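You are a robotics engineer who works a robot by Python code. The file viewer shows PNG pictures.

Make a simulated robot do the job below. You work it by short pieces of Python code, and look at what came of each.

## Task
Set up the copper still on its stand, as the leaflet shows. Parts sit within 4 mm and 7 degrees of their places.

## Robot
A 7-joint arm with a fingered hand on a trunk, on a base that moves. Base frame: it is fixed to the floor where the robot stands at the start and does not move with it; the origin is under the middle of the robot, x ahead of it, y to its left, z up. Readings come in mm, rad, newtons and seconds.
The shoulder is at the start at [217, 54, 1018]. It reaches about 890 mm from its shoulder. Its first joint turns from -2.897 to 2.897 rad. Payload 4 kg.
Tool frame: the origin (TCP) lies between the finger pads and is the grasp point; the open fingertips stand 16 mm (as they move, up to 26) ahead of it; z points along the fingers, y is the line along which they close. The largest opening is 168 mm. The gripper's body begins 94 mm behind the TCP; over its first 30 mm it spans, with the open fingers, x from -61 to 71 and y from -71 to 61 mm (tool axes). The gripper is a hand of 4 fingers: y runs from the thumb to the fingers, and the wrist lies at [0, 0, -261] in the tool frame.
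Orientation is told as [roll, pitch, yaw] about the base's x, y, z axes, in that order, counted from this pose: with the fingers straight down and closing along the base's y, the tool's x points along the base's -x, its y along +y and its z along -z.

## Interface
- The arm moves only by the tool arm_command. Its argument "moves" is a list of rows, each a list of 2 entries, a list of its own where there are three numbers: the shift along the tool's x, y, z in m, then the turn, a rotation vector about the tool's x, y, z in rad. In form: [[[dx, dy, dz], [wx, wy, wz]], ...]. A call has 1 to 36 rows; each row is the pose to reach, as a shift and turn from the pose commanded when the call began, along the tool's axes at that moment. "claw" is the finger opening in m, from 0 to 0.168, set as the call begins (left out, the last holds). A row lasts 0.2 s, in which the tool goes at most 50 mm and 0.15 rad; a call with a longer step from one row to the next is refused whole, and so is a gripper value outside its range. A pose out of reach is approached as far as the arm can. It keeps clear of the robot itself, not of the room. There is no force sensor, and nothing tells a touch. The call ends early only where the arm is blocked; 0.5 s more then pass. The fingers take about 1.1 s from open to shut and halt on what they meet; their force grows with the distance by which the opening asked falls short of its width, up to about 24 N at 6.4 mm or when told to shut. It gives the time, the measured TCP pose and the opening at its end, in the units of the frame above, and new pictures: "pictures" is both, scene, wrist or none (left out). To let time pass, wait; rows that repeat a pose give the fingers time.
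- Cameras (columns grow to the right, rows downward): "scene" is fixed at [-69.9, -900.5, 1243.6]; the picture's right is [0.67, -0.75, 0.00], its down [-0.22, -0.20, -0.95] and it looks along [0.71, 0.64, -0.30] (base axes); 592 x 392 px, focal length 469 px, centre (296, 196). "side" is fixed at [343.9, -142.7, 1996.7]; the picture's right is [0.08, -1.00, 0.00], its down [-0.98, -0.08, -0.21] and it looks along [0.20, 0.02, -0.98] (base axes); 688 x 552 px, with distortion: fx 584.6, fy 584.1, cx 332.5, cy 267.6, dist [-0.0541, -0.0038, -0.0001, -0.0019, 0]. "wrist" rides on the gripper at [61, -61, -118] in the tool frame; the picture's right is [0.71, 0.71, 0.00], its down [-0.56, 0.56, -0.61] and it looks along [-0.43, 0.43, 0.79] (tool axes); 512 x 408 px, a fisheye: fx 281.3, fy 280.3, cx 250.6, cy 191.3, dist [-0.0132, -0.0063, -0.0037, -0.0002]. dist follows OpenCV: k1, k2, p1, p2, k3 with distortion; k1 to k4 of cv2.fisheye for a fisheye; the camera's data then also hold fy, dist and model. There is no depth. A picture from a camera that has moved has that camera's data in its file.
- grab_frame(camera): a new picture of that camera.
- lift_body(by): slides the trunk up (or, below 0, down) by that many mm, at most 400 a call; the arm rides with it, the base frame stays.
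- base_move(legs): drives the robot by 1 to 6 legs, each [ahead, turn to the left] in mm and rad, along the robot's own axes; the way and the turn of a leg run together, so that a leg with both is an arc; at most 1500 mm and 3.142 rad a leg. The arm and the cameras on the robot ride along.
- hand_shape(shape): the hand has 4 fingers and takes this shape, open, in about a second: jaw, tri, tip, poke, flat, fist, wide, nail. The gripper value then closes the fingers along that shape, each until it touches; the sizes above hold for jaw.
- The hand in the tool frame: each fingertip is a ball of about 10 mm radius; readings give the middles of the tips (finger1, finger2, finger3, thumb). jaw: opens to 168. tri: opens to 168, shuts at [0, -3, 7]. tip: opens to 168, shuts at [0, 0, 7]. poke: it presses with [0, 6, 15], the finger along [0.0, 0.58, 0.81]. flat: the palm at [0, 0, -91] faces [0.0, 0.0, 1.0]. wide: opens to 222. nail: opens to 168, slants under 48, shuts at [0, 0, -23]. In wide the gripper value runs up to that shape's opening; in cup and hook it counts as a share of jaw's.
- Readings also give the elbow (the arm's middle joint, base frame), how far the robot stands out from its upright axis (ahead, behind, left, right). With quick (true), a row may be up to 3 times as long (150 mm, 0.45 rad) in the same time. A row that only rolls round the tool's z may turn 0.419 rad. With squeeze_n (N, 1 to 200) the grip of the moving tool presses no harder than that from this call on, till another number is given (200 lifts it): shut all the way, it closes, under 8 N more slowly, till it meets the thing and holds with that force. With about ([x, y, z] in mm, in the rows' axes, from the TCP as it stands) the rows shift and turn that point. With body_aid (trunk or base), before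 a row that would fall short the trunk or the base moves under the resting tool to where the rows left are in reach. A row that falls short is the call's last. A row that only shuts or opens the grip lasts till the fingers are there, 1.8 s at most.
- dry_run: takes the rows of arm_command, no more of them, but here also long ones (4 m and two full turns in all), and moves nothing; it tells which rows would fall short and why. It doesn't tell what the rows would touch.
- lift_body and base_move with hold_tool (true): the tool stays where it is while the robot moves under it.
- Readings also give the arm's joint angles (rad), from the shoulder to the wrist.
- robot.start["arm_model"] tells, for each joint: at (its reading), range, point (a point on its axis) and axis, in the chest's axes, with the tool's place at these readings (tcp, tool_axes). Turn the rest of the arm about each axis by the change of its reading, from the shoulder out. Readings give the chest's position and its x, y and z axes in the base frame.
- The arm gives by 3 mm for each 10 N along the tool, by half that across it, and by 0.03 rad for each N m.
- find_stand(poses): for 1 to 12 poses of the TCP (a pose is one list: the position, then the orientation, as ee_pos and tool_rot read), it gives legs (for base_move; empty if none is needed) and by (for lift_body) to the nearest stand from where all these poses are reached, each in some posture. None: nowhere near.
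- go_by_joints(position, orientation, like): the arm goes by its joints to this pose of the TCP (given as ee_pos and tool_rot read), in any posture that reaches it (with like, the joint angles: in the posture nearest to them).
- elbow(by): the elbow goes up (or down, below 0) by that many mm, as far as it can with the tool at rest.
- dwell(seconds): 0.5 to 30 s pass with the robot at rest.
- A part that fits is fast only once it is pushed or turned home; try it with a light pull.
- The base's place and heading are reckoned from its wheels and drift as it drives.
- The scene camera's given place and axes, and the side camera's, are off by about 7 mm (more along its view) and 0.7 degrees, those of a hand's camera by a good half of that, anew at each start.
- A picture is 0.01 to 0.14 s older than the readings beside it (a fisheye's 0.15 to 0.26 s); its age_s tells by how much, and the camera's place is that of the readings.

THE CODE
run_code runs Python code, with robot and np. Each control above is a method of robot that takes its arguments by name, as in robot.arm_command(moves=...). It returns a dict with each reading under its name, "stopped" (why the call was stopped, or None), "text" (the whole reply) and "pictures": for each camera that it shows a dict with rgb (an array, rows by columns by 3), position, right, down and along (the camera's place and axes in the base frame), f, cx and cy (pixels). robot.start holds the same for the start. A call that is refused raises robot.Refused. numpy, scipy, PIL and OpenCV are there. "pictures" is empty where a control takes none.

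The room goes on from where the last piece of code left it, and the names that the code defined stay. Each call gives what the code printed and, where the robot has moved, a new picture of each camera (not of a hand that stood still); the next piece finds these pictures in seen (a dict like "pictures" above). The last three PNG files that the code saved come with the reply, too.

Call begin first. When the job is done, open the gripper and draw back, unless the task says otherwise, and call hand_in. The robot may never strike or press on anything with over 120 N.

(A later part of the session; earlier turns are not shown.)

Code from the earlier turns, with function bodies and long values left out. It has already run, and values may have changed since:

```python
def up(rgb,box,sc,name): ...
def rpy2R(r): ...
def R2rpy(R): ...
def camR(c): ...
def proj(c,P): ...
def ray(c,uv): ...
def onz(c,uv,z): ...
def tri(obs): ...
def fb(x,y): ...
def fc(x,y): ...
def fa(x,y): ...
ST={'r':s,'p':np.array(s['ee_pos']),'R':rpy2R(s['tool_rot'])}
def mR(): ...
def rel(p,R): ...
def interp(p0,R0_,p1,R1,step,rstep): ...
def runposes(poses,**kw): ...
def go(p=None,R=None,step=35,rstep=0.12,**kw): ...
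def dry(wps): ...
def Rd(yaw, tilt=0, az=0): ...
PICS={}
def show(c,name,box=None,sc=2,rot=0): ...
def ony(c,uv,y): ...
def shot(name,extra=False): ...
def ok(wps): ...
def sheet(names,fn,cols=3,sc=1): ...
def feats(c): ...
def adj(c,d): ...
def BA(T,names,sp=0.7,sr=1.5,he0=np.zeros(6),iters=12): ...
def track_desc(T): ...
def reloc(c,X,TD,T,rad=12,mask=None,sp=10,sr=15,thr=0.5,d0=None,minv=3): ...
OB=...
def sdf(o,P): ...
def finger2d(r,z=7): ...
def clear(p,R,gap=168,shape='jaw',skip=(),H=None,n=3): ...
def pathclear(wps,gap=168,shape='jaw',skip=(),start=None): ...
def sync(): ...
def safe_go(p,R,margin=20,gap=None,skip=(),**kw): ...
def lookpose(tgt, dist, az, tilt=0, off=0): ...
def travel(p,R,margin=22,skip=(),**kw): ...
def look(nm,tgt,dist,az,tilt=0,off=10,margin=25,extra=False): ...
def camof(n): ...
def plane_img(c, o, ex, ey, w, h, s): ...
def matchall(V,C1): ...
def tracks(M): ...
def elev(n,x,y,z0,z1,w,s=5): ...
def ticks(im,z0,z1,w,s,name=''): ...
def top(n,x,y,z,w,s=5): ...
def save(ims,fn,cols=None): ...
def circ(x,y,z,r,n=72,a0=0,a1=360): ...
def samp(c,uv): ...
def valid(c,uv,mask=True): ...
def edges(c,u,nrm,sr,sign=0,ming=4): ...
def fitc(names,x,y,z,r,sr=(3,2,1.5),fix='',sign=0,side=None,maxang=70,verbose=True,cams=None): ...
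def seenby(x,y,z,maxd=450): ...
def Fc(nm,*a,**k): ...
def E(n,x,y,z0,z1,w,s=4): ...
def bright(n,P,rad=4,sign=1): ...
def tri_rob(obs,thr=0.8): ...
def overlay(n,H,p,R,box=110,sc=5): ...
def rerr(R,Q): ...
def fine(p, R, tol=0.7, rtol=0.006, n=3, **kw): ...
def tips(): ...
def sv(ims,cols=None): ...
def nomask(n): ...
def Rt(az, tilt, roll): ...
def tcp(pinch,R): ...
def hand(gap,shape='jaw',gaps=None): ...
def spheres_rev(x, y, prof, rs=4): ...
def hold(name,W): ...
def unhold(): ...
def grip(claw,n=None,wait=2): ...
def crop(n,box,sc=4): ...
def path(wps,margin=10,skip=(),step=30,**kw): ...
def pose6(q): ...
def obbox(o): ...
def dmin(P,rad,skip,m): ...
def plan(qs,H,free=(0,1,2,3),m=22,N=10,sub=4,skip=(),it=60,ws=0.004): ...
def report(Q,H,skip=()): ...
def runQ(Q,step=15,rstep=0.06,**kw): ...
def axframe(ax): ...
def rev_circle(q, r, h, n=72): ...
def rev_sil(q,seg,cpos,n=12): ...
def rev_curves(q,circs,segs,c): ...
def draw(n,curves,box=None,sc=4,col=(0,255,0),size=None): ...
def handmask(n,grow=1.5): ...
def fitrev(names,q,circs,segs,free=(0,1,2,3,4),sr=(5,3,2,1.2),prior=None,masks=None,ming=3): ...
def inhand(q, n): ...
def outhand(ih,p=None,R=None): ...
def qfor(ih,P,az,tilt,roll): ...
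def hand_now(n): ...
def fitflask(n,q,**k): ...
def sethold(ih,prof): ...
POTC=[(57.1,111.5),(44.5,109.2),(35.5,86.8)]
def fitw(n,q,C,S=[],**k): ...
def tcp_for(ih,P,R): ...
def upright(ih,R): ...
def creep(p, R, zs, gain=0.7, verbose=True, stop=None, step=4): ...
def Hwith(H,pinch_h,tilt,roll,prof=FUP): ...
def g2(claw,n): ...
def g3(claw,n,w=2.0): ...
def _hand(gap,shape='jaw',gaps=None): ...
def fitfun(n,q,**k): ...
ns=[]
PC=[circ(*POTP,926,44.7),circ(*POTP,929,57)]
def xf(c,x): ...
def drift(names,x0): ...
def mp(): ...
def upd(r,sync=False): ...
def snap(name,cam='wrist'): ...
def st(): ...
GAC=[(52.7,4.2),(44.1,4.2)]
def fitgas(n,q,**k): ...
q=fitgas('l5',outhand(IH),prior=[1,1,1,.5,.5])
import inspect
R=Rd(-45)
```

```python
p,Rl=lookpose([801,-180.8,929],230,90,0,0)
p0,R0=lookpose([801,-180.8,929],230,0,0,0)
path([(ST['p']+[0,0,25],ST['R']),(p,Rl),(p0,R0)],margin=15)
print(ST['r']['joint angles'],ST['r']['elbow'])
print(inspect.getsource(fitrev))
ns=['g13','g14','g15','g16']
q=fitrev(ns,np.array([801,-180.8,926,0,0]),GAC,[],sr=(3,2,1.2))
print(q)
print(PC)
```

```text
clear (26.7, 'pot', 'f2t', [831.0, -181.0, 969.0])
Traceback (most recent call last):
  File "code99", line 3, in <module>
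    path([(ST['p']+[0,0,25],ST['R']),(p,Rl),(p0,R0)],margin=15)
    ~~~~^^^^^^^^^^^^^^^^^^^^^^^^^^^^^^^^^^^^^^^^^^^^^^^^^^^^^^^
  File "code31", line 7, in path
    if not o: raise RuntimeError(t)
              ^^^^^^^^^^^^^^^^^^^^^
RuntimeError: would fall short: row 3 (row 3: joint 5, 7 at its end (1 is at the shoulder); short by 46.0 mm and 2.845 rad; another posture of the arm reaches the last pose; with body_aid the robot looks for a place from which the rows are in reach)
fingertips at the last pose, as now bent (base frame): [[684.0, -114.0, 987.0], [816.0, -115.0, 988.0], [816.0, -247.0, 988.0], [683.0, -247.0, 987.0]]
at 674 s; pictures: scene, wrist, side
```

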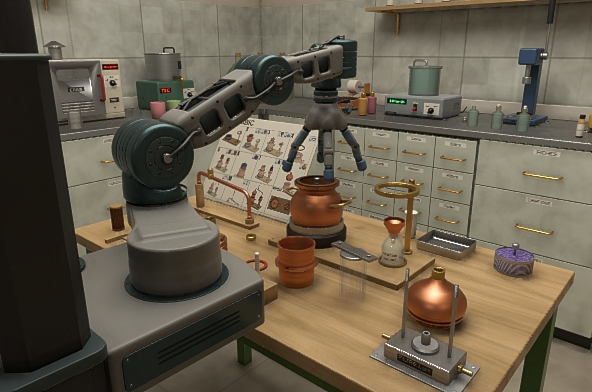

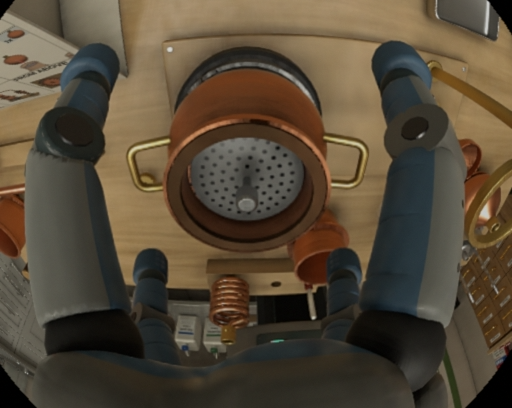

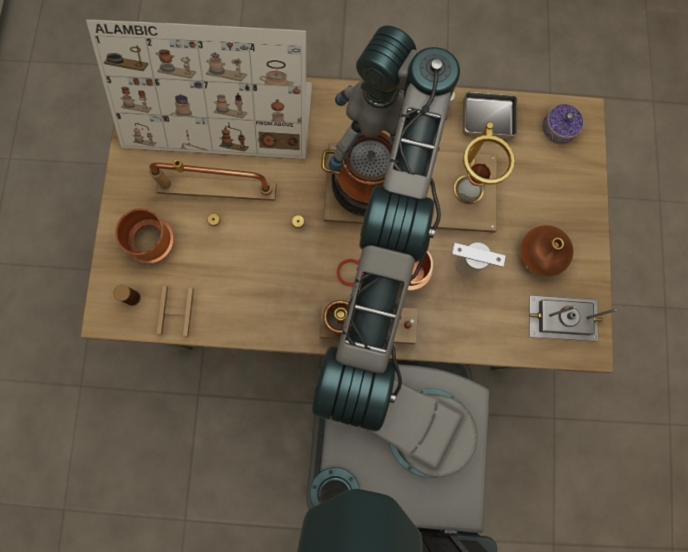

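```python
path([(ST['p']+[0,0,25],ST['R']),(p,Rl)],margin=15)
print(ST['r']['joint angles'],ST['r']['elbow'])
path([(p0,R0)],margin=15)
print(ST['r']['joint angles'],ST['r']['elbow'])
ns=['g13','g14','g15','g16']
q=fitrev(ns,np.array([801,-180.8,926,0,0]),GAC,[],sr=(3,2,1.2))
print(q)
print(PC)
```

```text
clear (26.7, 'pot', 'f2t', [831.0, -181.0, 969.0])
[-1.414, 1.66, 0.852, 0.717, -0.747, 1.567, -1.855] [532.4, -219.6, 1217.8]
clear (46.5, 'pot', 'f3t', [756.0, -191.0, 992.0])
[-1.859, 1.874, 0.806, 0.834, 0.017, 1.492, -0.824] [462.3, -171.0, 1238.7]
pose [ 802.7 -180.8  926.1   -0.1   -0. ] n 503 med 0.38
[ 802.7 -180.8  926.1   -0.1   -0. ]
[array([[ 845.7, -180.8,  926. ],
       [ 845.5, -176.9,  926. ],
       [ 845. , -173. ,  926. ],
       [ 844.2, -169.2,  926. ],
       [ 843. , -165.5,  926. ],
       [ 841.5, -161.9,  926. ],
       [ 839.7, -158.5,  926. ],
       [ 837.6, -155.2,  926. ],
       [ 835.2, -152.1,  926. ],
       [ 832.6, -149.2,  926. ],
       [ 829.7, -146.6,  926. ],
       [ 826.6, -144.2,  926. ],
       [ 823.4, -142.1,  926. ],
       [ 819.9, -140.3,  926. ],
       [ 816.3, -138.8,  926. ],
       [ 812.6, -137.6,  926. ],
       [ 808.8, -136.8,  926. ],
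       [ 804.9, -136.3,  926. ],
       [ 801. , -136.1,  926. ],
       [ 797.1, -136.3,  926. ],
       [ 793.2, -136.8,  926. ],
       [ 789.4, -137.6,  926. ],
       [ 785.7, -138.8,  926. ],
       [ 782.1, -140.3,  926. ],
       [ 778.6, -142.1,  926. ],
       [ 775.4, -144.2,  926. ],
       [ 772.3, -146.6,  926. ],
       [ 769.4, -149.2,  926. ],
       [ 766.8, -152.1,  926. ],
       [ 764.4, -155.2,  926. ],
       [ 762.3, -158.5,  926. ],
       [ 760.5, -161.9,  926. ],
       [ 759. , -165.5,  926. ],
       [ 757.8, -169.2,  926. ],
       [ 757. , -173. ,  926. ],
       [ 756.5, -176.9,  926. ],
       [ 756.3, -180.8,  926. ],
       [ 756.5, -184.7,  926. ],
       [ 757. , -188.6,  926. ],
       [ 757.8, -192.4,  926. ],
       [ 759. , -196.1,  926. ],
       [ 760.5, -199.7,  926. ],
       [ 762.3, -203.2,  926. ],
       [ 764.4, -206.4,  926. ],
       [ 766.8, -209.5,  926. ],
       [ 769.4, -212.4,  926. ],
       [ 772.3, -215. ,  926. ],
       [ 775.4, -217.4,  926. ],
       [ 778.6, -219.5,  926. ],
       [ 782.1, -221.3,  926. ],
       [ 785.7, -222.8,  926. ],
       [ 789.4, -224. ,  926. ],
       [ 793.2, -224.8,  926. ],
       [ 797.1, -225.3,  926. ],
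       [ 801. , -225.5,  926. ],
       [ 804.9, -225.3,  926. ],
       [ 808.8, -224.8,  926. ],
       [ 812.6, -224. ,  926. ],
       [ 816.3, -222.8,  926. ],
       [ 819.9, -221.3,  926. ],
       [ 823.4, -219.5,  926. ],
       [ 826.6, -217.4,  926. ],
       [ 829.7, -215. ,  926. ],
       [ 832.6, -212.4,  926. ],
       [ 835.2, -209.5,  926. ],
       [ 837.6, -206.4,  926. ],
       [ 839.7, -203.2,  926. ],
       [ 841.5, -199.7,  926. ],
       [ 843. , -196.1,  926. ],
       [ 844.2, -192.4,  926. ],
       [ 845. , -188.6,  926. ],
       [ 845.5, -184.7,  926. ]]), array([[ 858. , -180.8,  929. ],
       [ 857.8, -175.8,  929. ],
       [ 857.1, -170.9,  929. ],
       [ 856.1, -166. ,  929. ],
       [ 854.6, -161.3,  929. ],
       [ 852.7, -156.7,  929. ],
       [ 850.4, -152.3,  929. ],
       [ 847.7, -148.1,  929. ],
       [ 844.7, -144.2,  929. ],
       [ 841.3, -140.5,  929. ],
       [ 837.6, -137.1,  929. ],
       [ 833.7, -134.1,  929. ],
       [ 829.5, -131.4,  929. ],
       [ 825.1, -129.1,  929. ],
       [ 820.5, -127.2,  929. ],
       [ 815.8, -125.7,  929. ],
       [ 810.9, -124.7,  929. ],
       [ 806. , -124. ,  929. ],
       [ 801. , -123.8,  929. ],
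       [ 796. , -124. ,  929. ],
       [ 791.1, -124.7,  929. ],
       [ 786.2, -125.7,  929. ],
       [ 781.5, -127.2,  929. ],
       [ 776.9, -129.1,  929. ],
       [ 772.5, -131.4,  929. ],
       [ 768.3, -134.1,  929. ],
       [ 764.4, -137.1,  929. ],
       [ 760.7, -140.5,  929. ],
       [ 757.3, -144.2,  929. ],
       [ 754.3, -148.1,  929. ],
       [ 751.6, -152.3,  929. ],
       [ 749.3, -156.7,  929. ],
       [ 747.4, -161.3,  929. ],
       [ 745.9, -166. ,  929. ],
       [ 744.9, -170.9,  929. ],
       [ 744.2, -175.8,  929. ],
       [ 744. , -180.8,  929. ],
       [ 744.2, -185.8,  929. ],
       [ 744.9, -190.7,  929. ],
       [ 745.9, -195.6,  929. ],
       [ 747.4, -200.3,  929. ],
       [ 749.3, -204.9,  929. ],
       [ 751.6, -209.3,  929. ],
       [ 754.3, -213.5,  929. ],
       [ 757.3, -217.4,  929. ],
       [ 760.7, -221.1,  929. ],
       [ 764.4, -224.5,  929. ],
       [ 768.3, -227.5,  929. ],
       [ 772.5, -230.2,  929. ],
       [ 776.9, -232.5,  929. ],
       [ 781.5, -234.4,  929. ],
       [ 786.2, -235.9,  929. ],
       [ 791.1, -236.9,  929. ],
       [ 796. , -237.6,  929. ],
       [ 801. , -237.8,  929. ],
       [ 806. , -237.6,  929. ],
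       [ 810.9, -236.9,  929. ],
       [ 815.8, -235.9,  929. ],
       [ 820.5, -234.4,  929. ],
       [ 825.1, -232.5,  929. ],
       [ 829.5, -230.2,  929. ],
       [ 833.7, -227.5,  929. ],
       [ 837.6, -224.5,  929. ],
       [ 841.3, -221.1,  929. ],
       [ 844.7, -217.4,  929. ],
       [ 847.7, -213.5,  929. ],
       [ 850.4, -209.3,  929. ],
       [ 852.7, -204.9,  929. ],
       [ 854.6, -200.3,  929. ],
       [ 856.1, -195.6,  929. ],
       [ 857.1, -190.7,  929. ],
       [ 857.8, -185.8,  929. ]])]
at 681 s; pictures: scene, wrist, side
```

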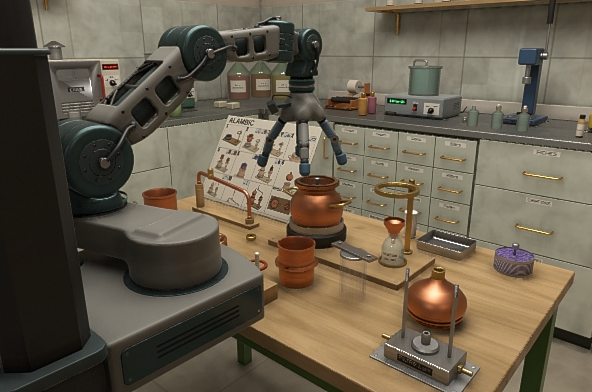

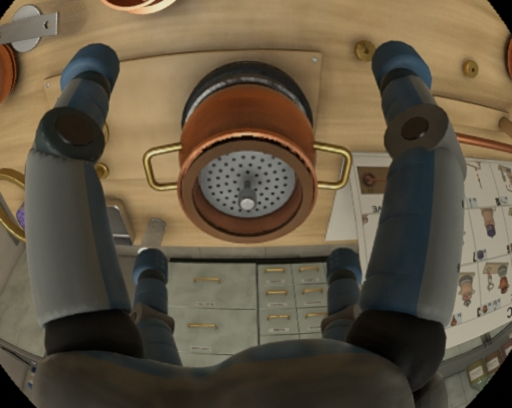

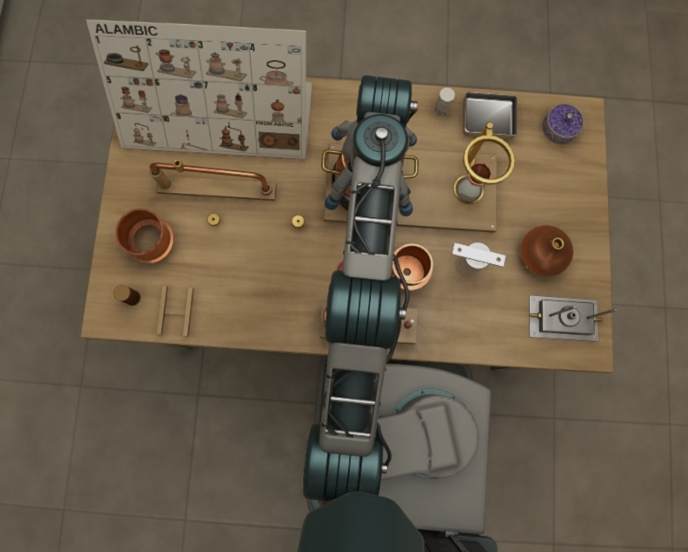

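```python
print(POTC)
ims=[]
for n in ns:
    cv=rev_curves(q,GAC,[],camof(n))+[circ(801,-180.8,929,57)]
    u=proj(camof(n),np.array([[801,-180.8,929.]]))[0]
    ims.append(draw(n,cv,(int(u[0])-100,int(u[1])-85,int(u[0])+100,int(u[1])+85),4))
sv(ims,2)
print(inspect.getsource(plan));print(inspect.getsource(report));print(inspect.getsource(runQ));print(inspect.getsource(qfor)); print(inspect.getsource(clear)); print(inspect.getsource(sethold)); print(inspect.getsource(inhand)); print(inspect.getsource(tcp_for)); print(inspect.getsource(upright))
print(OB)
```

```text
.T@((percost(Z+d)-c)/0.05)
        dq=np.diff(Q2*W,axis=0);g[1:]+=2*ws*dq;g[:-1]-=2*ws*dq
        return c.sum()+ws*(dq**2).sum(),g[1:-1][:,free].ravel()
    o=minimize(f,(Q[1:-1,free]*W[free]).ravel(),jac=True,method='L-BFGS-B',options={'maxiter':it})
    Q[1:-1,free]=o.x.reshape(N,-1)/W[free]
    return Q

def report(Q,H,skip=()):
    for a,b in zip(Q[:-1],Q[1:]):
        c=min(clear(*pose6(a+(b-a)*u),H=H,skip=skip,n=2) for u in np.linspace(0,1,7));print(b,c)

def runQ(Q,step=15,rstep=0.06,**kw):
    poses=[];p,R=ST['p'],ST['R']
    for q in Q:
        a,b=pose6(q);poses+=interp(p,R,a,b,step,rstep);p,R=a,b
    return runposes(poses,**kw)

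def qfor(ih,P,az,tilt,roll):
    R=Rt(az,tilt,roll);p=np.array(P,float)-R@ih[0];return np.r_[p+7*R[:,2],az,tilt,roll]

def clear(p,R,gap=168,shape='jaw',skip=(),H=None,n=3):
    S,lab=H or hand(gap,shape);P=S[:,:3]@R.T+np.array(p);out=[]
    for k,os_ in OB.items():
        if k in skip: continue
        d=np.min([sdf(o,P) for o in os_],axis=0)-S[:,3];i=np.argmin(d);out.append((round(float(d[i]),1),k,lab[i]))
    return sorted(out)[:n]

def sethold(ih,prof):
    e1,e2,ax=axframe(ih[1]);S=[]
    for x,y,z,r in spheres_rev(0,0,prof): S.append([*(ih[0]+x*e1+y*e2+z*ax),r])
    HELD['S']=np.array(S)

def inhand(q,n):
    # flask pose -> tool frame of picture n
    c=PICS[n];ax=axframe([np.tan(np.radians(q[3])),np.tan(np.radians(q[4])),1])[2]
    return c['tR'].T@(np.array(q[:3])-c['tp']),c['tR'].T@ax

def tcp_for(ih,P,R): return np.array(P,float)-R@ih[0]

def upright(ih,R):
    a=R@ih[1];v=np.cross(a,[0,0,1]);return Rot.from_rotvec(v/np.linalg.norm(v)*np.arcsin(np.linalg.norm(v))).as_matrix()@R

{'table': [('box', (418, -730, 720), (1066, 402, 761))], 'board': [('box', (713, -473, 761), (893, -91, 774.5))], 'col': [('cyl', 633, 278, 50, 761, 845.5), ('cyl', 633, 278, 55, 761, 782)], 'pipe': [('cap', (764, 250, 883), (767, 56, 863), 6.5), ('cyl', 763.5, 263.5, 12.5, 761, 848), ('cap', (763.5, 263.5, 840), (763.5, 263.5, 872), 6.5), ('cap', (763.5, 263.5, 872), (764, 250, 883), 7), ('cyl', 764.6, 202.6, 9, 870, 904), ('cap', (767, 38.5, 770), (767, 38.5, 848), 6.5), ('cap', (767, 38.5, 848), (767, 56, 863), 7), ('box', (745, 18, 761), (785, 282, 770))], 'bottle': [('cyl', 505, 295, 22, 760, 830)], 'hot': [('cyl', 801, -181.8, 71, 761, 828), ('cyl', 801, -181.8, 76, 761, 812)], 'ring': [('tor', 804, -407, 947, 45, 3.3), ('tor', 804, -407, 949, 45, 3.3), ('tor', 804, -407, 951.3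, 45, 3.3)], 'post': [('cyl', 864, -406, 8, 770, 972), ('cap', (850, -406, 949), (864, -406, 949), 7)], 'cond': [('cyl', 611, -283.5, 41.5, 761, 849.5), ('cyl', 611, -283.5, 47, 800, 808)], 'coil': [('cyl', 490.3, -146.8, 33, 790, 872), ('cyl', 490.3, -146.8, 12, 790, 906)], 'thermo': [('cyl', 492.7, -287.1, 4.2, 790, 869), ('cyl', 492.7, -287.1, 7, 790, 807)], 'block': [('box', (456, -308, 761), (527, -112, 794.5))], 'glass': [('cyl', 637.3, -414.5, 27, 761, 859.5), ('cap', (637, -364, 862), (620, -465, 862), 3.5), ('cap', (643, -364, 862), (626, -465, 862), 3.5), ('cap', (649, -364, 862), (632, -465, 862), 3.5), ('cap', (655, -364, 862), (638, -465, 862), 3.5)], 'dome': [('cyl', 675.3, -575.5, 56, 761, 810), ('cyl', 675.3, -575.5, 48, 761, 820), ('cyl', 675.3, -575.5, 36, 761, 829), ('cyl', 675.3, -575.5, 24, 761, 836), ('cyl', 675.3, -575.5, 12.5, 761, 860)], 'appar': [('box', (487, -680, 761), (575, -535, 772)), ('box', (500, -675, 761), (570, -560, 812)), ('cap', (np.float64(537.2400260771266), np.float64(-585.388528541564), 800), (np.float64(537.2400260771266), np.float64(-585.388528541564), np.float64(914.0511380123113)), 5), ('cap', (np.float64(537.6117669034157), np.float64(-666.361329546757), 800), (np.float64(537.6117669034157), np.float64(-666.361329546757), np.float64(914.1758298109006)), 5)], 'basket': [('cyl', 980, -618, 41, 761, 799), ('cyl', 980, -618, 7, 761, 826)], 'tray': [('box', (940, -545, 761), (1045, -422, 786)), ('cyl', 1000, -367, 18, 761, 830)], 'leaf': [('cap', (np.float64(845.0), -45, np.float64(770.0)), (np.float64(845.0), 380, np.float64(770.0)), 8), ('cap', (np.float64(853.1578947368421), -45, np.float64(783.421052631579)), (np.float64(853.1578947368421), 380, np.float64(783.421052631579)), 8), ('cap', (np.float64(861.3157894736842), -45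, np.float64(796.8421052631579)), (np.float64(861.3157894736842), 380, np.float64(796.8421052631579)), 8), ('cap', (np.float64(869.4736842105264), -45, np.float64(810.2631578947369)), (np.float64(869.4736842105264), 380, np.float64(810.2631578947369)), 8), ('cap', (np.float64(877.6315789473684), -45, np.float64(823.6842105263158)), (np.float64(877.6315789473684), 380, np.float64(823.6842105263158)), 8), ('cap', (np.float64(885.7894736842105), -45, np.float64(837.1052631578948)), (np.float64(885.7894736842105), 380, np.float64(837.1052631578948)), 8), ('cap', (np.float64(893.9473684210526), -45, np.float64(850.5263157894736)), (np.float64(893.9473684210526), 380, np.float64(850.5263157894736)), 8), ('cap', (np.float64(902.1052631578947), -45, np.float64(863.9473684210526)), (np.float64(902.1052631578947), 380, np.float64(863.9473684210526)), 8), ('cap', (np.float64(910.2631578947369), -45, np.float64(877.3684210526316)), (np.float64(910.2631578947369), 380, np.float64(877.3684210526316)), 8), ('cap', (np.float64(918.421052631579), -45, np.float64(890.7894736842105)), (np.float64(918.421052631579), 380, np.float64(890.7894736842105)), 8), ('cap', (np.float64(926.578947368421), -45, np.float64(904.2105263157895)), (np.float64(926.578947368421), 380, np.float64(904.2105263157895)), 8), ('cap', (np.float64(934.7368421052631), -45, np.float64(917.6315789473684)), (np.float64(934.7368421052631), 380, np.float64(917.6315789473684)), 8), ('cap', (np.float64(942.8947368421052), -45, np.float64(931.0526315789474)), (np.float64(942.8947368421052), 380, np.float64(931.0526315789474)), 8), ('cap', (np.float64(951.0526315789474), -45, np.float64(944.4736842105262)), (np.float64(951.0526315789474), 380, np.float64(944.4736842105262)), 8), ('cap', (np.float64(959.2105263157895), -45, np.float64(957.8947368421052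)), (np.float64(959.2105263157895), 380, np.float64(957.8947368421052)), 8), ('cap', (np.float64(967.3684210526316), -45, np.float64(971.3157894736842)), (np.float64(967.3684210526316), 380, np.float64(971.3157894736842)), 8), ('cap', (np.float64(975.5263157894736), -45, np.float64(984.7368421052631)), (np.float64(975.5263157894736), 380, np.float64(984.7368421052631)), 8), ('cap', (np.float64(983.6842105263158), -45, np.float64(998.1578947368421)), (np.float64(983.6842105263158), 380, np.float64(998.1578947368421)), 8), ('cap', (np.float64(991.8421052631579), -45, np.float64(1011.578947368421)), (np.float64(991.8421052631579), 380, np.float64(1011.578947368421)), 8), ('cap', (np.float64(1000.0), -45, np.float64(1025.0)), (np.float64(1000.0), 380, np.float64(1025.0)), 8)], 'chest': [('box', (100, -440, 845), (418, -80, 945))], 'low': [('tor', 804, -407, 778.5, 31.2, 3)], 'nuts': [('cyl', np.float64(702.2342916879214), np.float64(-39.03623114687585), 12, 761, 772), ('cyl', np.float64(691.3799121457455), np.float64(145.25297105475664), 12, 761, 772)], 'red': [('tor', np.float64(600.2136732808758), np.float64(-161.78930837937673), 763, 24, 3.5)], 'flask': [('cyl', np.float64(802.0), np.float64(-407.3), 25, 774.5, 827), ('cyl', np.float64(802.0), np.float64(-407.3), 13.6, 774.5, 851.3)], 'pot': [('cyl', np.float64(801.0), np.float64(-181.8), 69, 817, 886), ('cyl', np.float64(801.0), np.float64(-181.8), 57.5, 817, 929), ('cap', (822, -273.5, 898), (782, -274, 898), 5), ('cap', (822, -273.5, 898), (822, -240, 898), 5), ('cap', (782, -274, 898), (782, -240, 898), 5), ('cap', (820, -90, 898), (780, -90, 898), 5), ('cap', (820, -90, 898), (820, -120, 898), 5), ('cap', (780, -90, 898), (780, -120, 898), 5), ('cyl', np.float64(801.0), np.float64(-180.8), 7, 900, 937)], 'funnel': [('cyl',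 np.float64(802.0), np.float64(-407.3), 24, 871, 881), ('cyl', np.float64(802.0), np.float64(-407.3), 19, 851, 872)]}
at 681 s; pictures: p57.png
```

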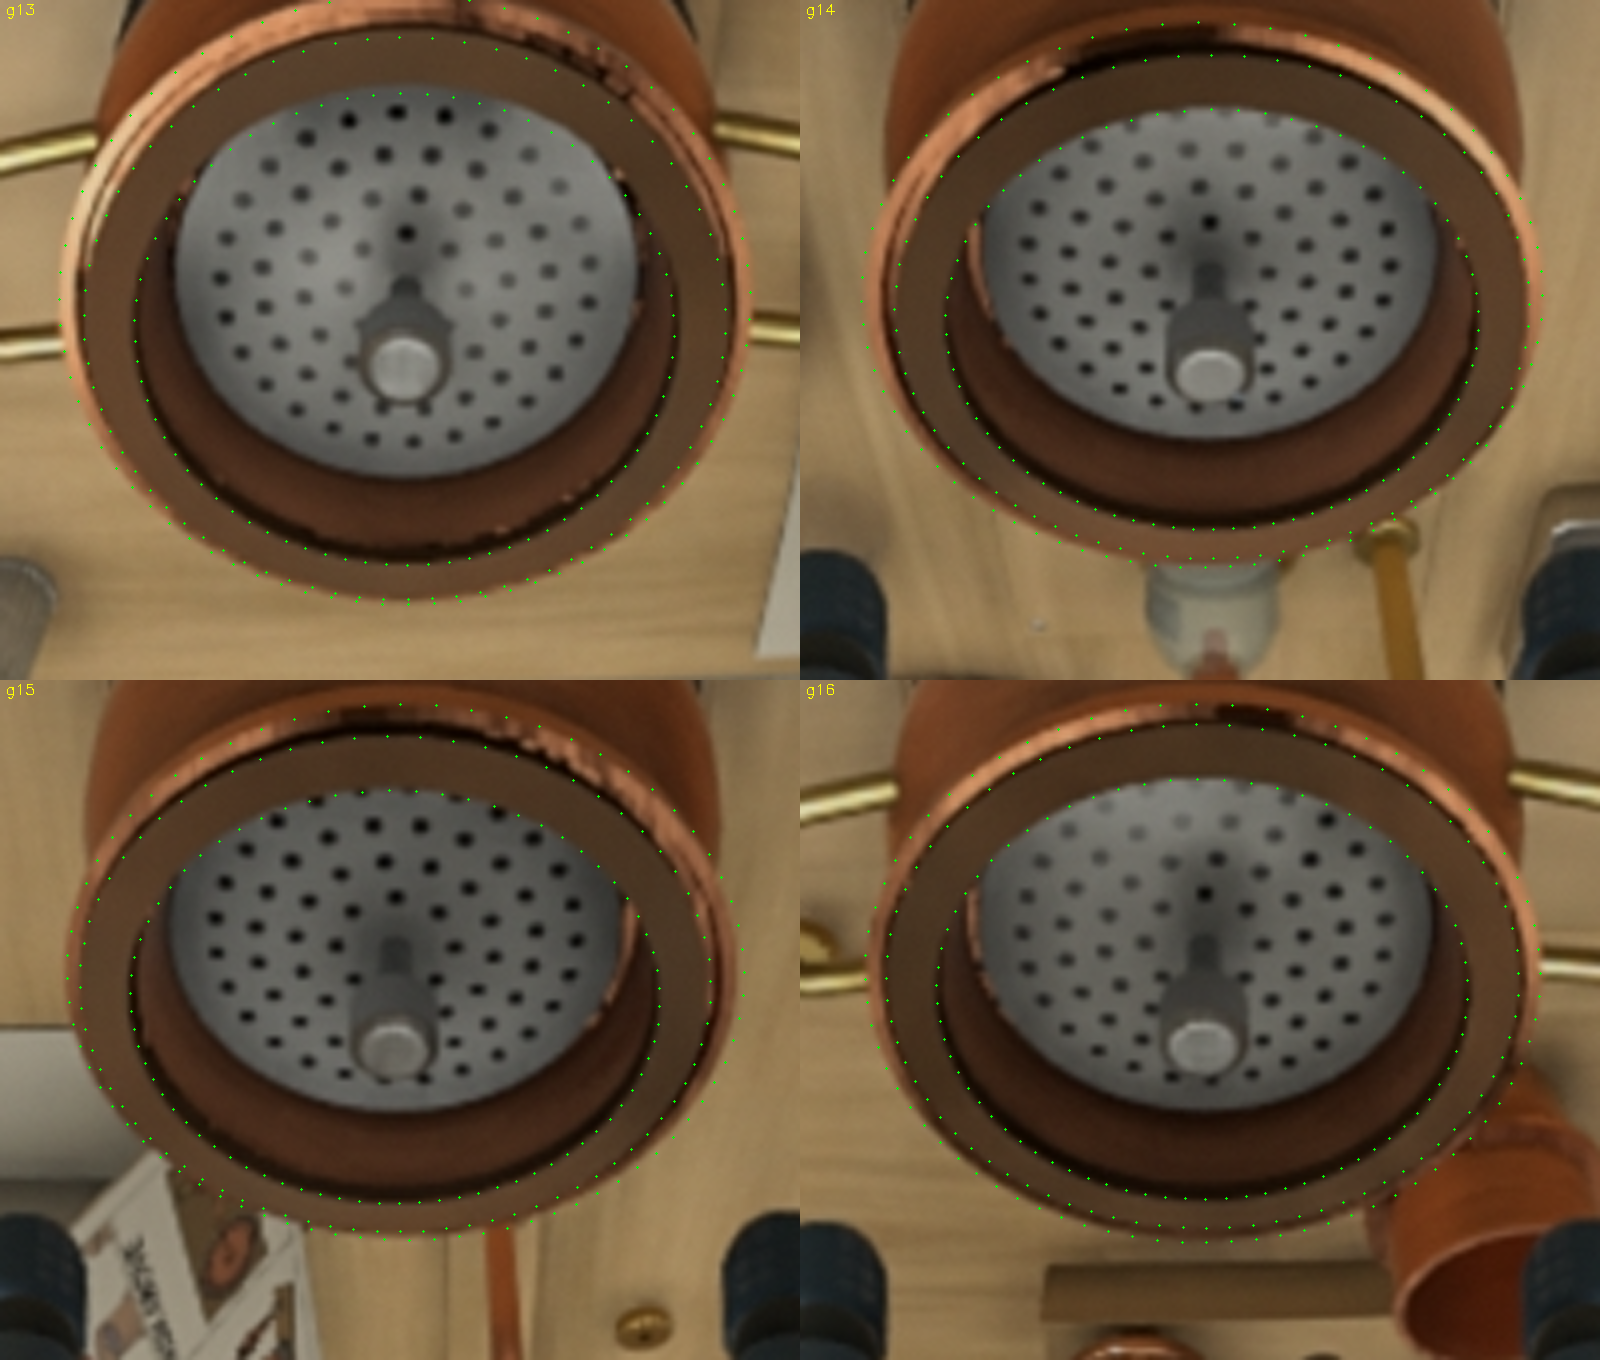

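```python
print(list(PICS.keys()))
import os,glob
print(sorted(glob.glob('*.png'))[:100])
print(ST['r']['trunk travel left (down, up)'],ST['r']['joint angles'])
for yaw in (-45,0,15,45,-90,-135):
    print(yaw,clear([633,278.1,838],Rd(yaw),168,skip=('col',)),clear([633,278.1,838],Rd(yaw),125,skip=('col',)))
```

```text
['leaf1', 'h_jaw_scene', 'h_jaw_w', 'h_tri_scene', 'h_tri_w', 'h_tip_scene', 'h_tip_w', 'h_nail_scene', 'h_nail_w', 'v0', 'v0_scene', 'v0_side', 'v1', 'v1_scene', 'v1_side', 'v2', 'v2_scene', 'v2_side', 'v3', 'v3_scene', 'v3_side', 'v4', 'v4_scene', 'v4_side', 'v5', 'v5_scene', 'v5_side', 'v6', 'v6_scene', 'v6_side', 'v7', 'v7_scene', 'v7_side', 'v8', 'v8_scene', 'v8_side', 'v9', 'v9_scene', 'v9_side', 'v10', 'v10_scene', 'v10_side', 'v11', 'v11_scene', 'v11_side', 'v12', 'v12_scene', 'v12_side', 'v13', 'v13_scene', 'v13_side', 'v14', 'v14_scene', 'v14_side', 'v15', 'v15_scene', 'v15_side', 'v16', 'v16_scene', 'v16_side', 'pot1', 'pot2', 'co1', 'co2', 'fl1', 'fl2', 'pi1', 'pi2', 'L1', 'L2', 'L3', 'hot1', 'hot2', 'st1', 'bl1', 'bl2', 'bl3', 'cd1', 'si1', 'do1', 'do2', 'ga1', 'ba1', 'x1', 'x2', 'x3', 'S0', 'C0', 'h1', 'h1_scene', 'h1_side', 'h2', 'h2_scene', 'h2_side', 'a1', 'a2', 'a3', 'a4', 'a5', 'a6', 'a6_scene', 'a6_side', 'a7', 'a8', 'a8_scene', 'a8_side', 'b0', 'b1', 'b2', 'b3', 'b4', 'b4_scene', 'b4_side', 'b5', 'b5_scene', 'b5_side', 'b6', 'b6_scene', 'b6_side', 'b7', 'b7_scene', 'b7_side', 'b8', 'b8_scene', 'b8_side', 'b9', 'b9_scene', 'b9_side', 'c0', 'c0_scene', 'c0_side', 'c1', 'c2', 'd0', 'd1', 'd2', 'd2_scene', 'd2_side', 'd3', 'd3_scene', 'd3_side', 'd4', 'd4_scene', 'd4_side', 'd5', 'e0', 'e1', 'e2', 'e2_scene', 'e2_side', 'f0', 'f1', 'f2', 'f2_scene', 'f2_side', 'f3', 'f3_scene', 'f3_side', 'f4', 'f5', 'f5_scene', 'f5_side', 'f6', 'f6_scene',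 'f6_side', 'f7', 'f7_scene', 'f7_side', 'f8', 'f8_scene', 'f8_side', 'f9', 'f9_scene', 'f9_side', 'g0', 'g0_scene', 'g0_side', 'g1', 'g2', 'g3', 'g4', 'g5', 'g6', 'g7', 'g8', 'g8_scene', 'g8_side', 'g9', 'g9_scene', 'g9_side', 'h0', 'h0_scene', 'h0_side', 'h3', 'h3_scene', 'h3_side', 'i0', 'i2', 'i3', 'j0', 'j1', 'j2', 'j2_scene', 'j2_side', 'j3', 'j3_scene', 'j3_side', 'j4', 'j5', 'j6', 'k0', 'k1', 'k2', 'k3', 'k4', 'l0', 'l1', 'l1_scene', 'l1_side', 'l2', 'l3', 'l3_scene', 'l3_side', 'l4', 'l4_scene', 'l4_side', 'l5', 'l5_scene', 'l5_side', 'g10', 'g10_scene', 'g10_side', 'g11', 'g12', 'g13', 'g14', 'g15', 'g16']
['a.png', 'b.png', 'c.png', 'p1.png', 'p10.png', 'p11.png', 'p12.png', 'p13.png', 'p14.png', 'p15.png', 'p16.png', 'p17.png', 'p18.png', 'p19.png', 'p2.png', 'p20.png', 'p21.png', 'p22.png', 'p23.png', 'p24.png', 'p25.png', 'p26.png', 'p27.png', 'p28.png', 'p29.png', 'p3.png', 'p30.png', 'p31.png', 'p32.png', 'p33.png', 'p34.png', 'p35.png', 'p36.png', 'p37.png', 'p38.png', 'p39.png', 'p4.png', 'p40.png', 'p41.png', 'p42.png', 'p43.png', 'p44.png', 'p45.png', 'p46.png', 'p47.png', 'p48.png', 'p49.png', 'p5.png', 'p50.png', 'p51.png', 'p52.png', 'p53.png', 'p54.png', 'p55.png', 'p56.png', 'p57.png', 'p6.png', 'p7.png', 'p8.png', 'p9.png']
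[-558.0, 32.0] [-1.859, 1.874, 0.806, 0.834, 0.017, 1.492, -0.824]
-45 [(4.8, 'bottle', 'f4n'), (13.6, 'pipe', 'f2n'), (59.5, 'table', 'f1t')] [(20.7, 'bottle', 'f4n'), (31.5, 'pipe', 'f2n'), (59.5, 'table', 'f1t')]
0 [(46.3, 'bottle', 'f1n'), (52.8, 'pipe', 'f3n'), (59.5, 'table', 'f1t')] [(49.7, 'bottle', 'f1n'), (57.9, 'pipe', 'f3'), (59.5, 'table', 'f1t')]
15 [(22.3, 'bottle', 'f1n'), (34.3, 'pipe', 'f3n'), (59.5, 'table', 'f1t')] [(32.0, 'bottle', 'f1n'), (44.3, 'pipe', 'f3n'), (59.5, 'table', 'f1t')]
45 [(4.8, 'bottle', 'f1n'), (13.6, 'pipe', 'f3n'), (59.5, 'table', 'f1t')] [(20.7, 'bottle', 'f1n'), (31.5, 'pipe', 'f3n'), (59.5, 'table', 'f1t')]
-90 [(46.3, 'bottle', 'f4n'), (52.8, 'pipe', 'f2n'), (59.5, 'table', 'f1t')] [(49.7, 'bottle', 'f4n'), (57.9, 'pipe', 'f2'), (59.5, 'table', 'f1t')]
-135 [(4.8, 'bottle', 'f3n'), (13.6, 'pipe', 'f1n'), (59.5, 'table', 'f1t')] [(20.7, 'bottle', 'f3n'), (31.5, 'pipe', 'f1n'), (59.5, 'table', 'f1t')]
at 681 s; pictures: none, as the robot has not moved
```

```python
sv([crop('L1',(0,0,512,408),3)])
sv([crop('L2',(0,0,512,408),3)])
sv([crop('L3',(0,0,512,408),3)])
```

```text
at 681 s; pictures: p58.png, p59.png, p60.png
```

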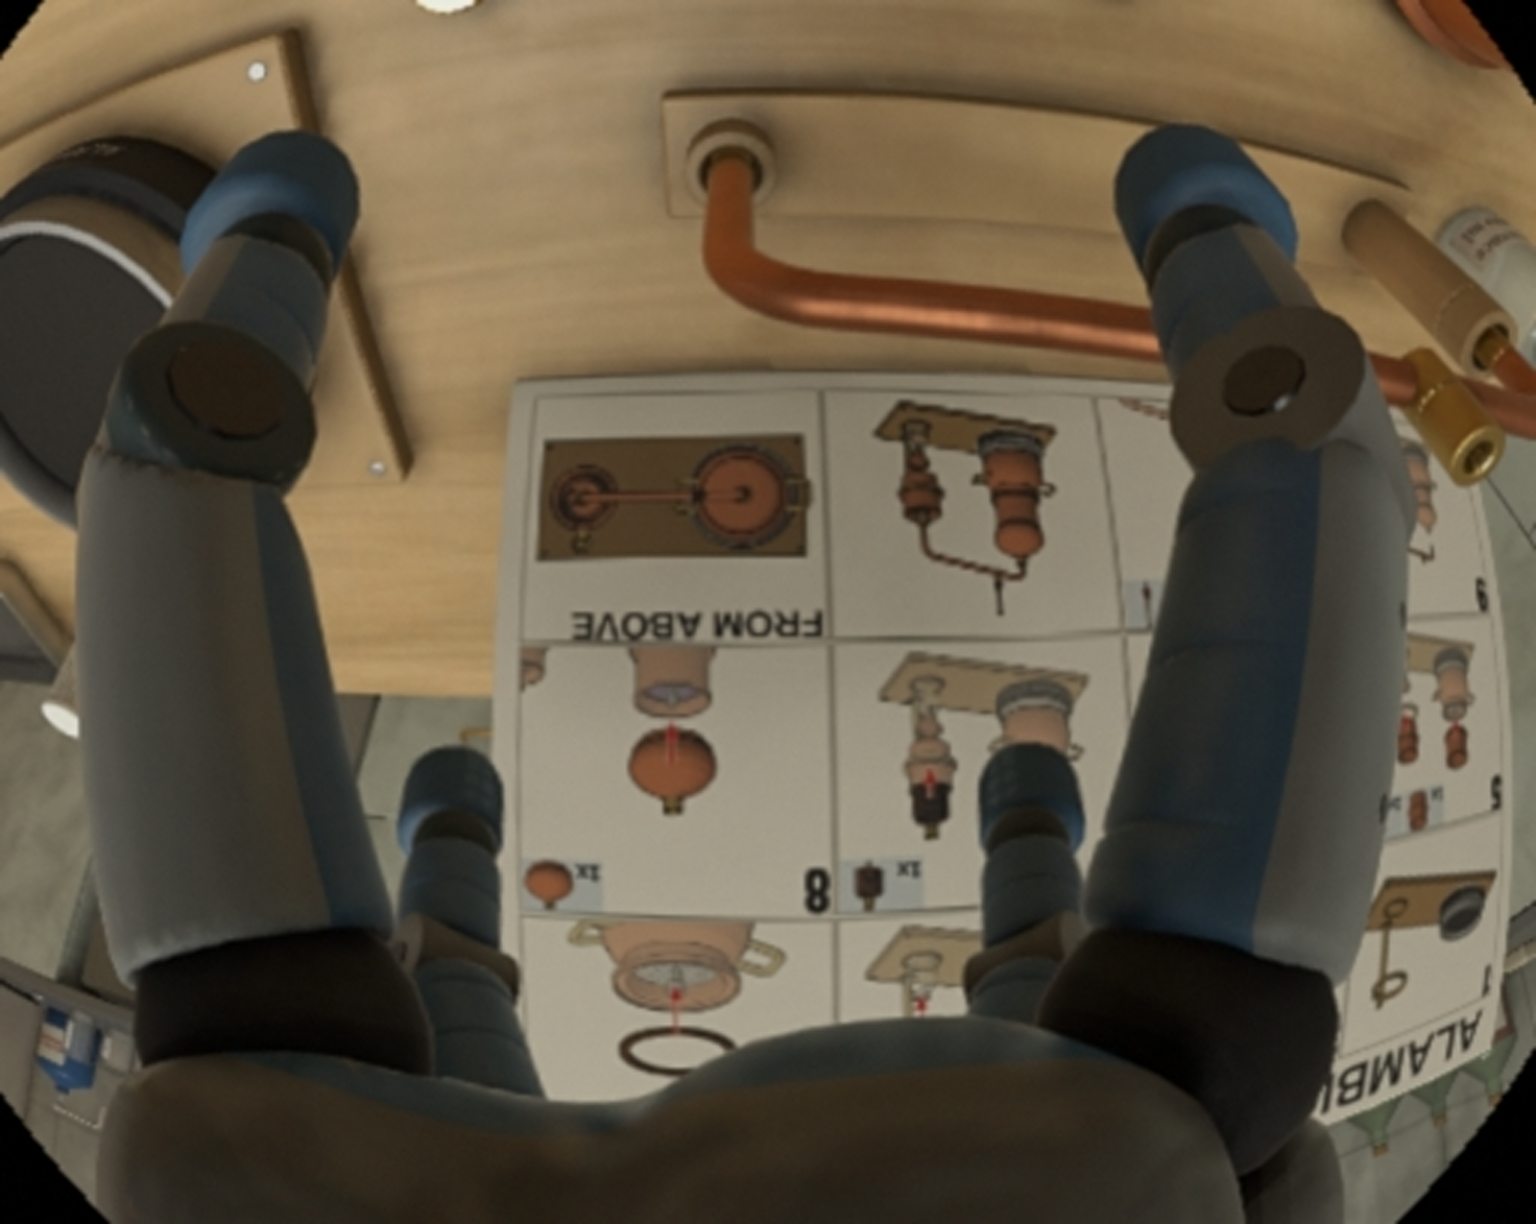

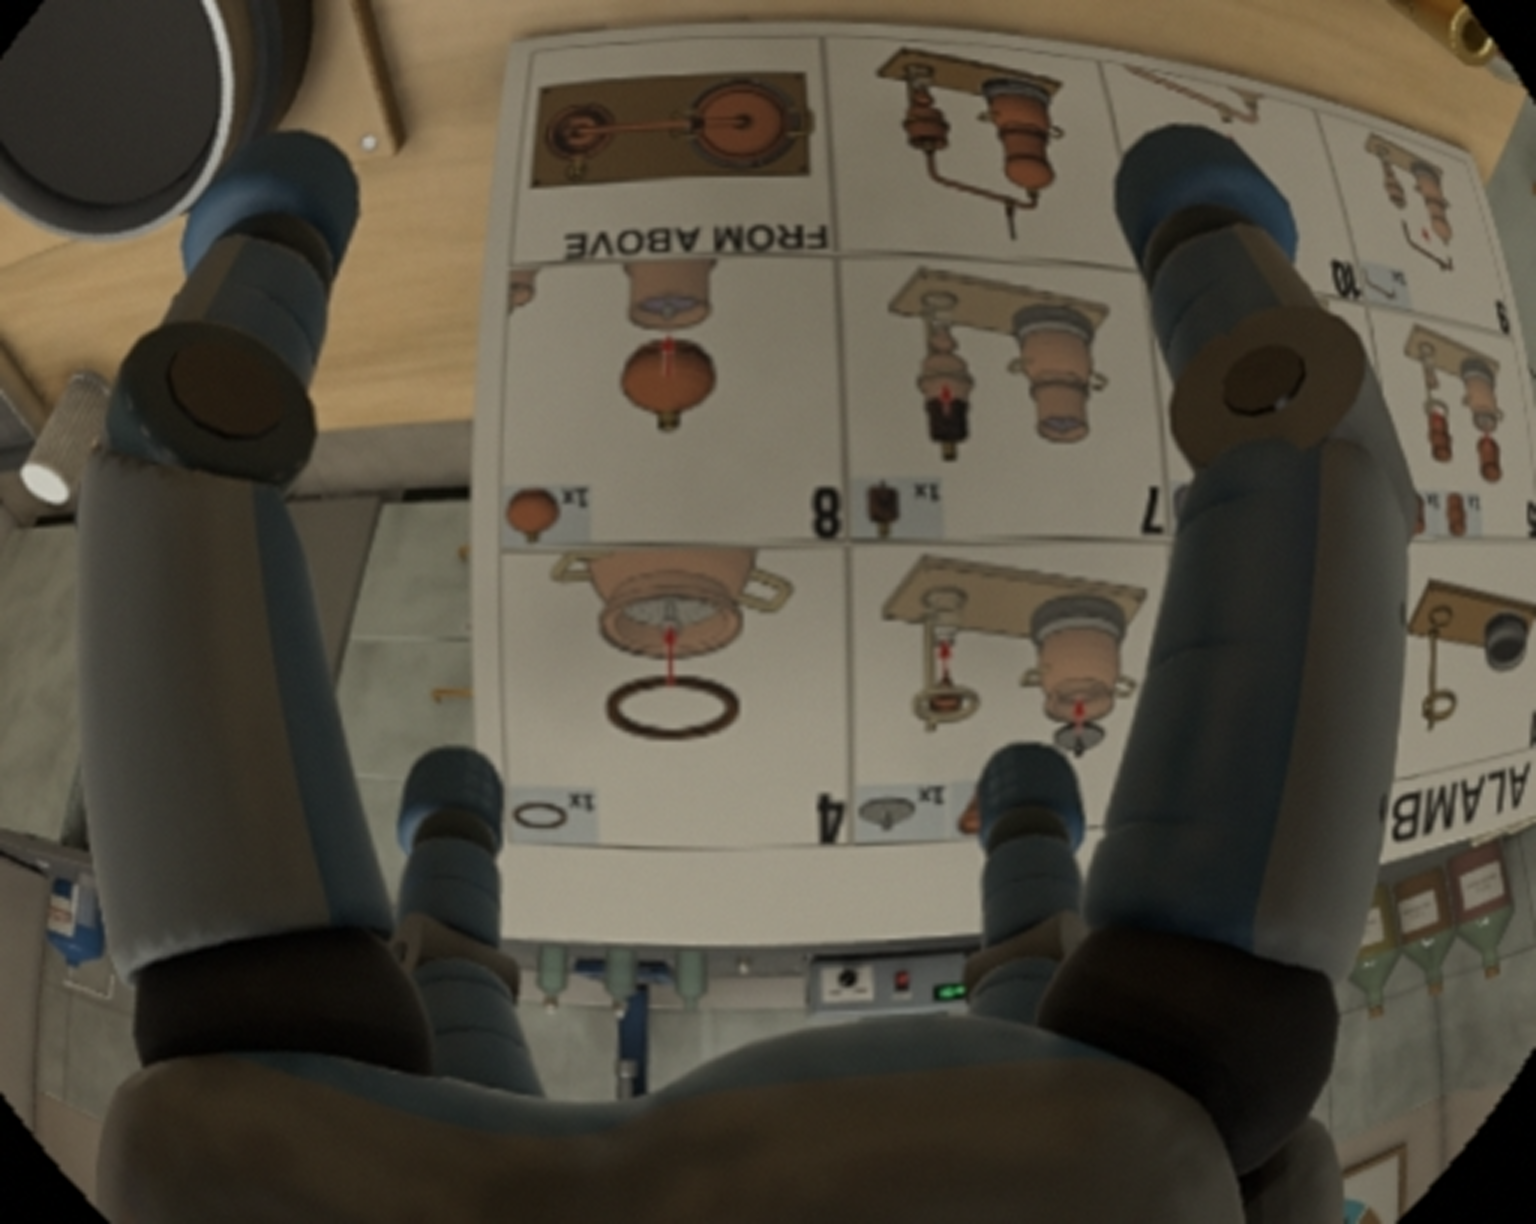

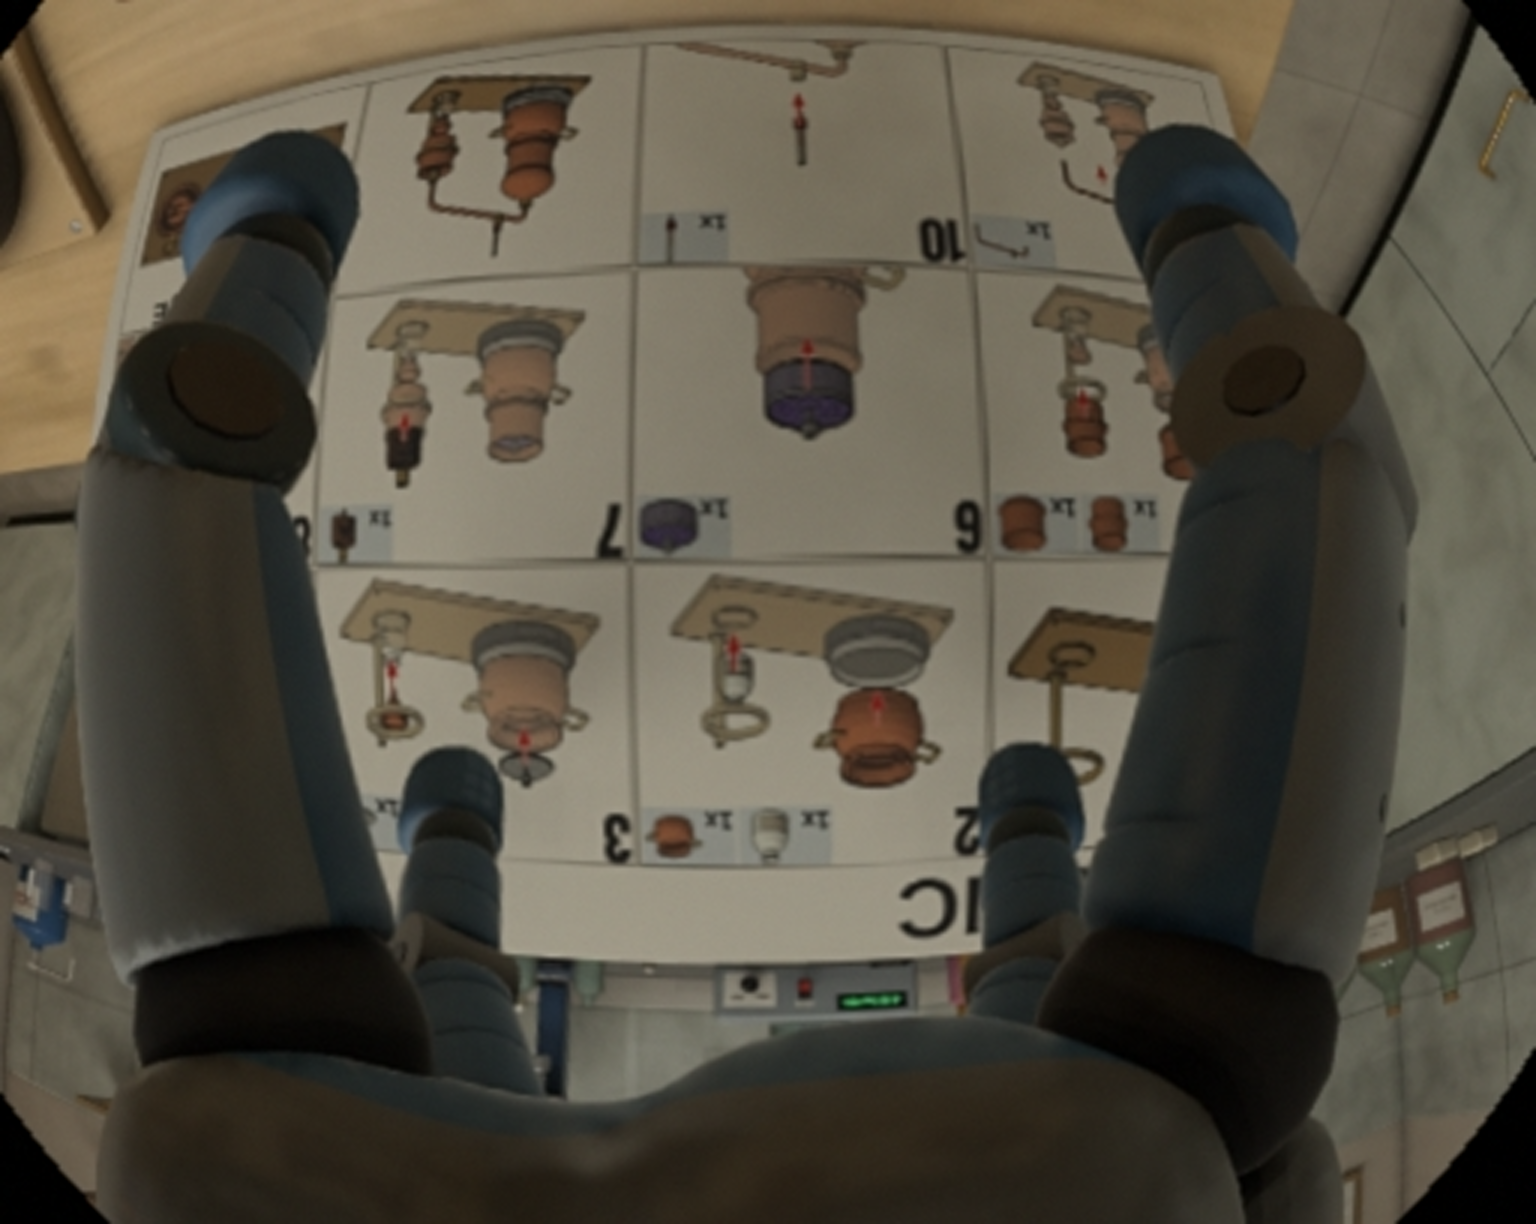

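```python
Rc=Rd(0)
W=[(np.array([700,-100,1020.]),Rd(-20)),(np.array([650,120,1000.]),Rc),(np.array([633,278.1,930.]),Rc),(np.array([633,278.1,838.]),Rc),(np.array([633,278.1,900.]),Rc),(np.array([640,180,1030.]),Rc),(np.array([801.6,-180.8,1040.]),Rd(-45))]
print(ok(W))
print(pathclear(W[:3],168,'jaw',()))
```

```text
(True, 'every row is in reach\nfingertips at the last pose, as now bent (base frame): [[806.0, -87.0, 1035.0], [899.0, -181.0, 1036.0], [805.0, -275.0, 1035.0], [712.0, -181.0, 1035.0]]')
(49.1, 'pot', 'f3t', [741.0, -172.0, 996.0])
at 681 s; pictures: scene, wrist, side
```

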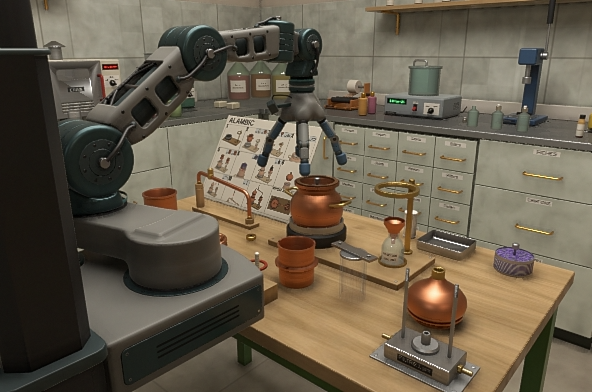

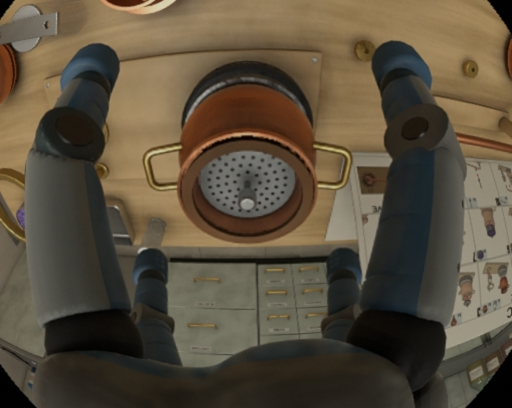

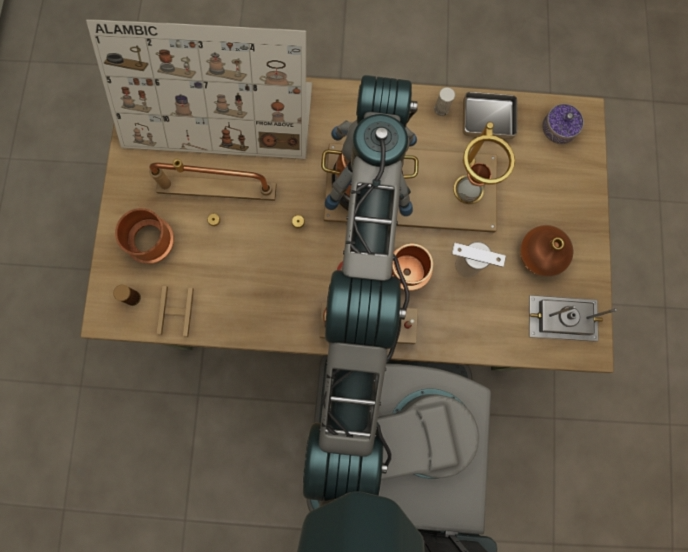

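```python
import types,builtins
G=globals();used={}
def names_of(co):
    s=set(co.co_names)
    for c in co.co_consts:
        if isinstance(c,types.CodeType): s|=names_of(c)
    return s
import dis
def gl(co):
    s={i.argval for i in dis.get_instructions(co) if i.opname=='LOAD_GLOBAL'}
    for c in co.co_consts:
        if isinstance(c,types.CodeType): s|=gl(c)
    return s
for k,f in list(G.items()):
    if isinstance(f,types.FunctionType) and f.__globals__ is G:
        for nm in gl(f.__code__):
            if nm in G and not callable(G[nm]) and not isinstance(G[nm],types.ModuleType): used.setdefault(nm,[]).append(k)
for k,v in used.items(): print(k,v[:8])
print(R0)
```

```text
R0 ['rpy2R', 'R2rpy']
ST ['upd', 'mp', 'mR', 'rel', 'runposes', 'go', 'st', 'snap']
OFF ['mp', 'snap']
robot ['runposes', 'dry', 'shot', '_snap', 'g2', 'g3']
PICS ['sheet', 'BA', 'camof', 'crop', 'handmask', '_snap', 'inhand', 'hand_now']
sift ['feats', 'reloc']
HM ['feats', 'valid']
F ['tracks', 'track_desc', 'matchall']
C1 ['tracks']
L2 ['finger2d']
L1 ['finger2d']
KN ['finger2d', '_hand', '_hand0']
HELD ['hand', 'hold', 'unhold', 'sethold']
OB ['clear', 'hold', 'dmin']
CAMP ['lookpose']
CAMR_T ['camof']
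HE ['camof']
dS ['camof']
dC ['camof']
CAM ['camof']
CAMP_T ['camof']
V ['seenby']
GOAL ['fine']
_cnt ['sv']
FULL ['nomask']
IDLE ['_hand']
FLC ['fitflask']
FLS ['fitflask']
FUS ['fitfun']
FUC ['fitfun']
KNOWN ['drift']
GAC ['fitgas']
[[-0.7  0.7  0. ]
 [ 0.7  0.7  0. ]
 [ 0.   0.  -1. ]]
at 681 s; pictures: none, as the robot has not moved
```

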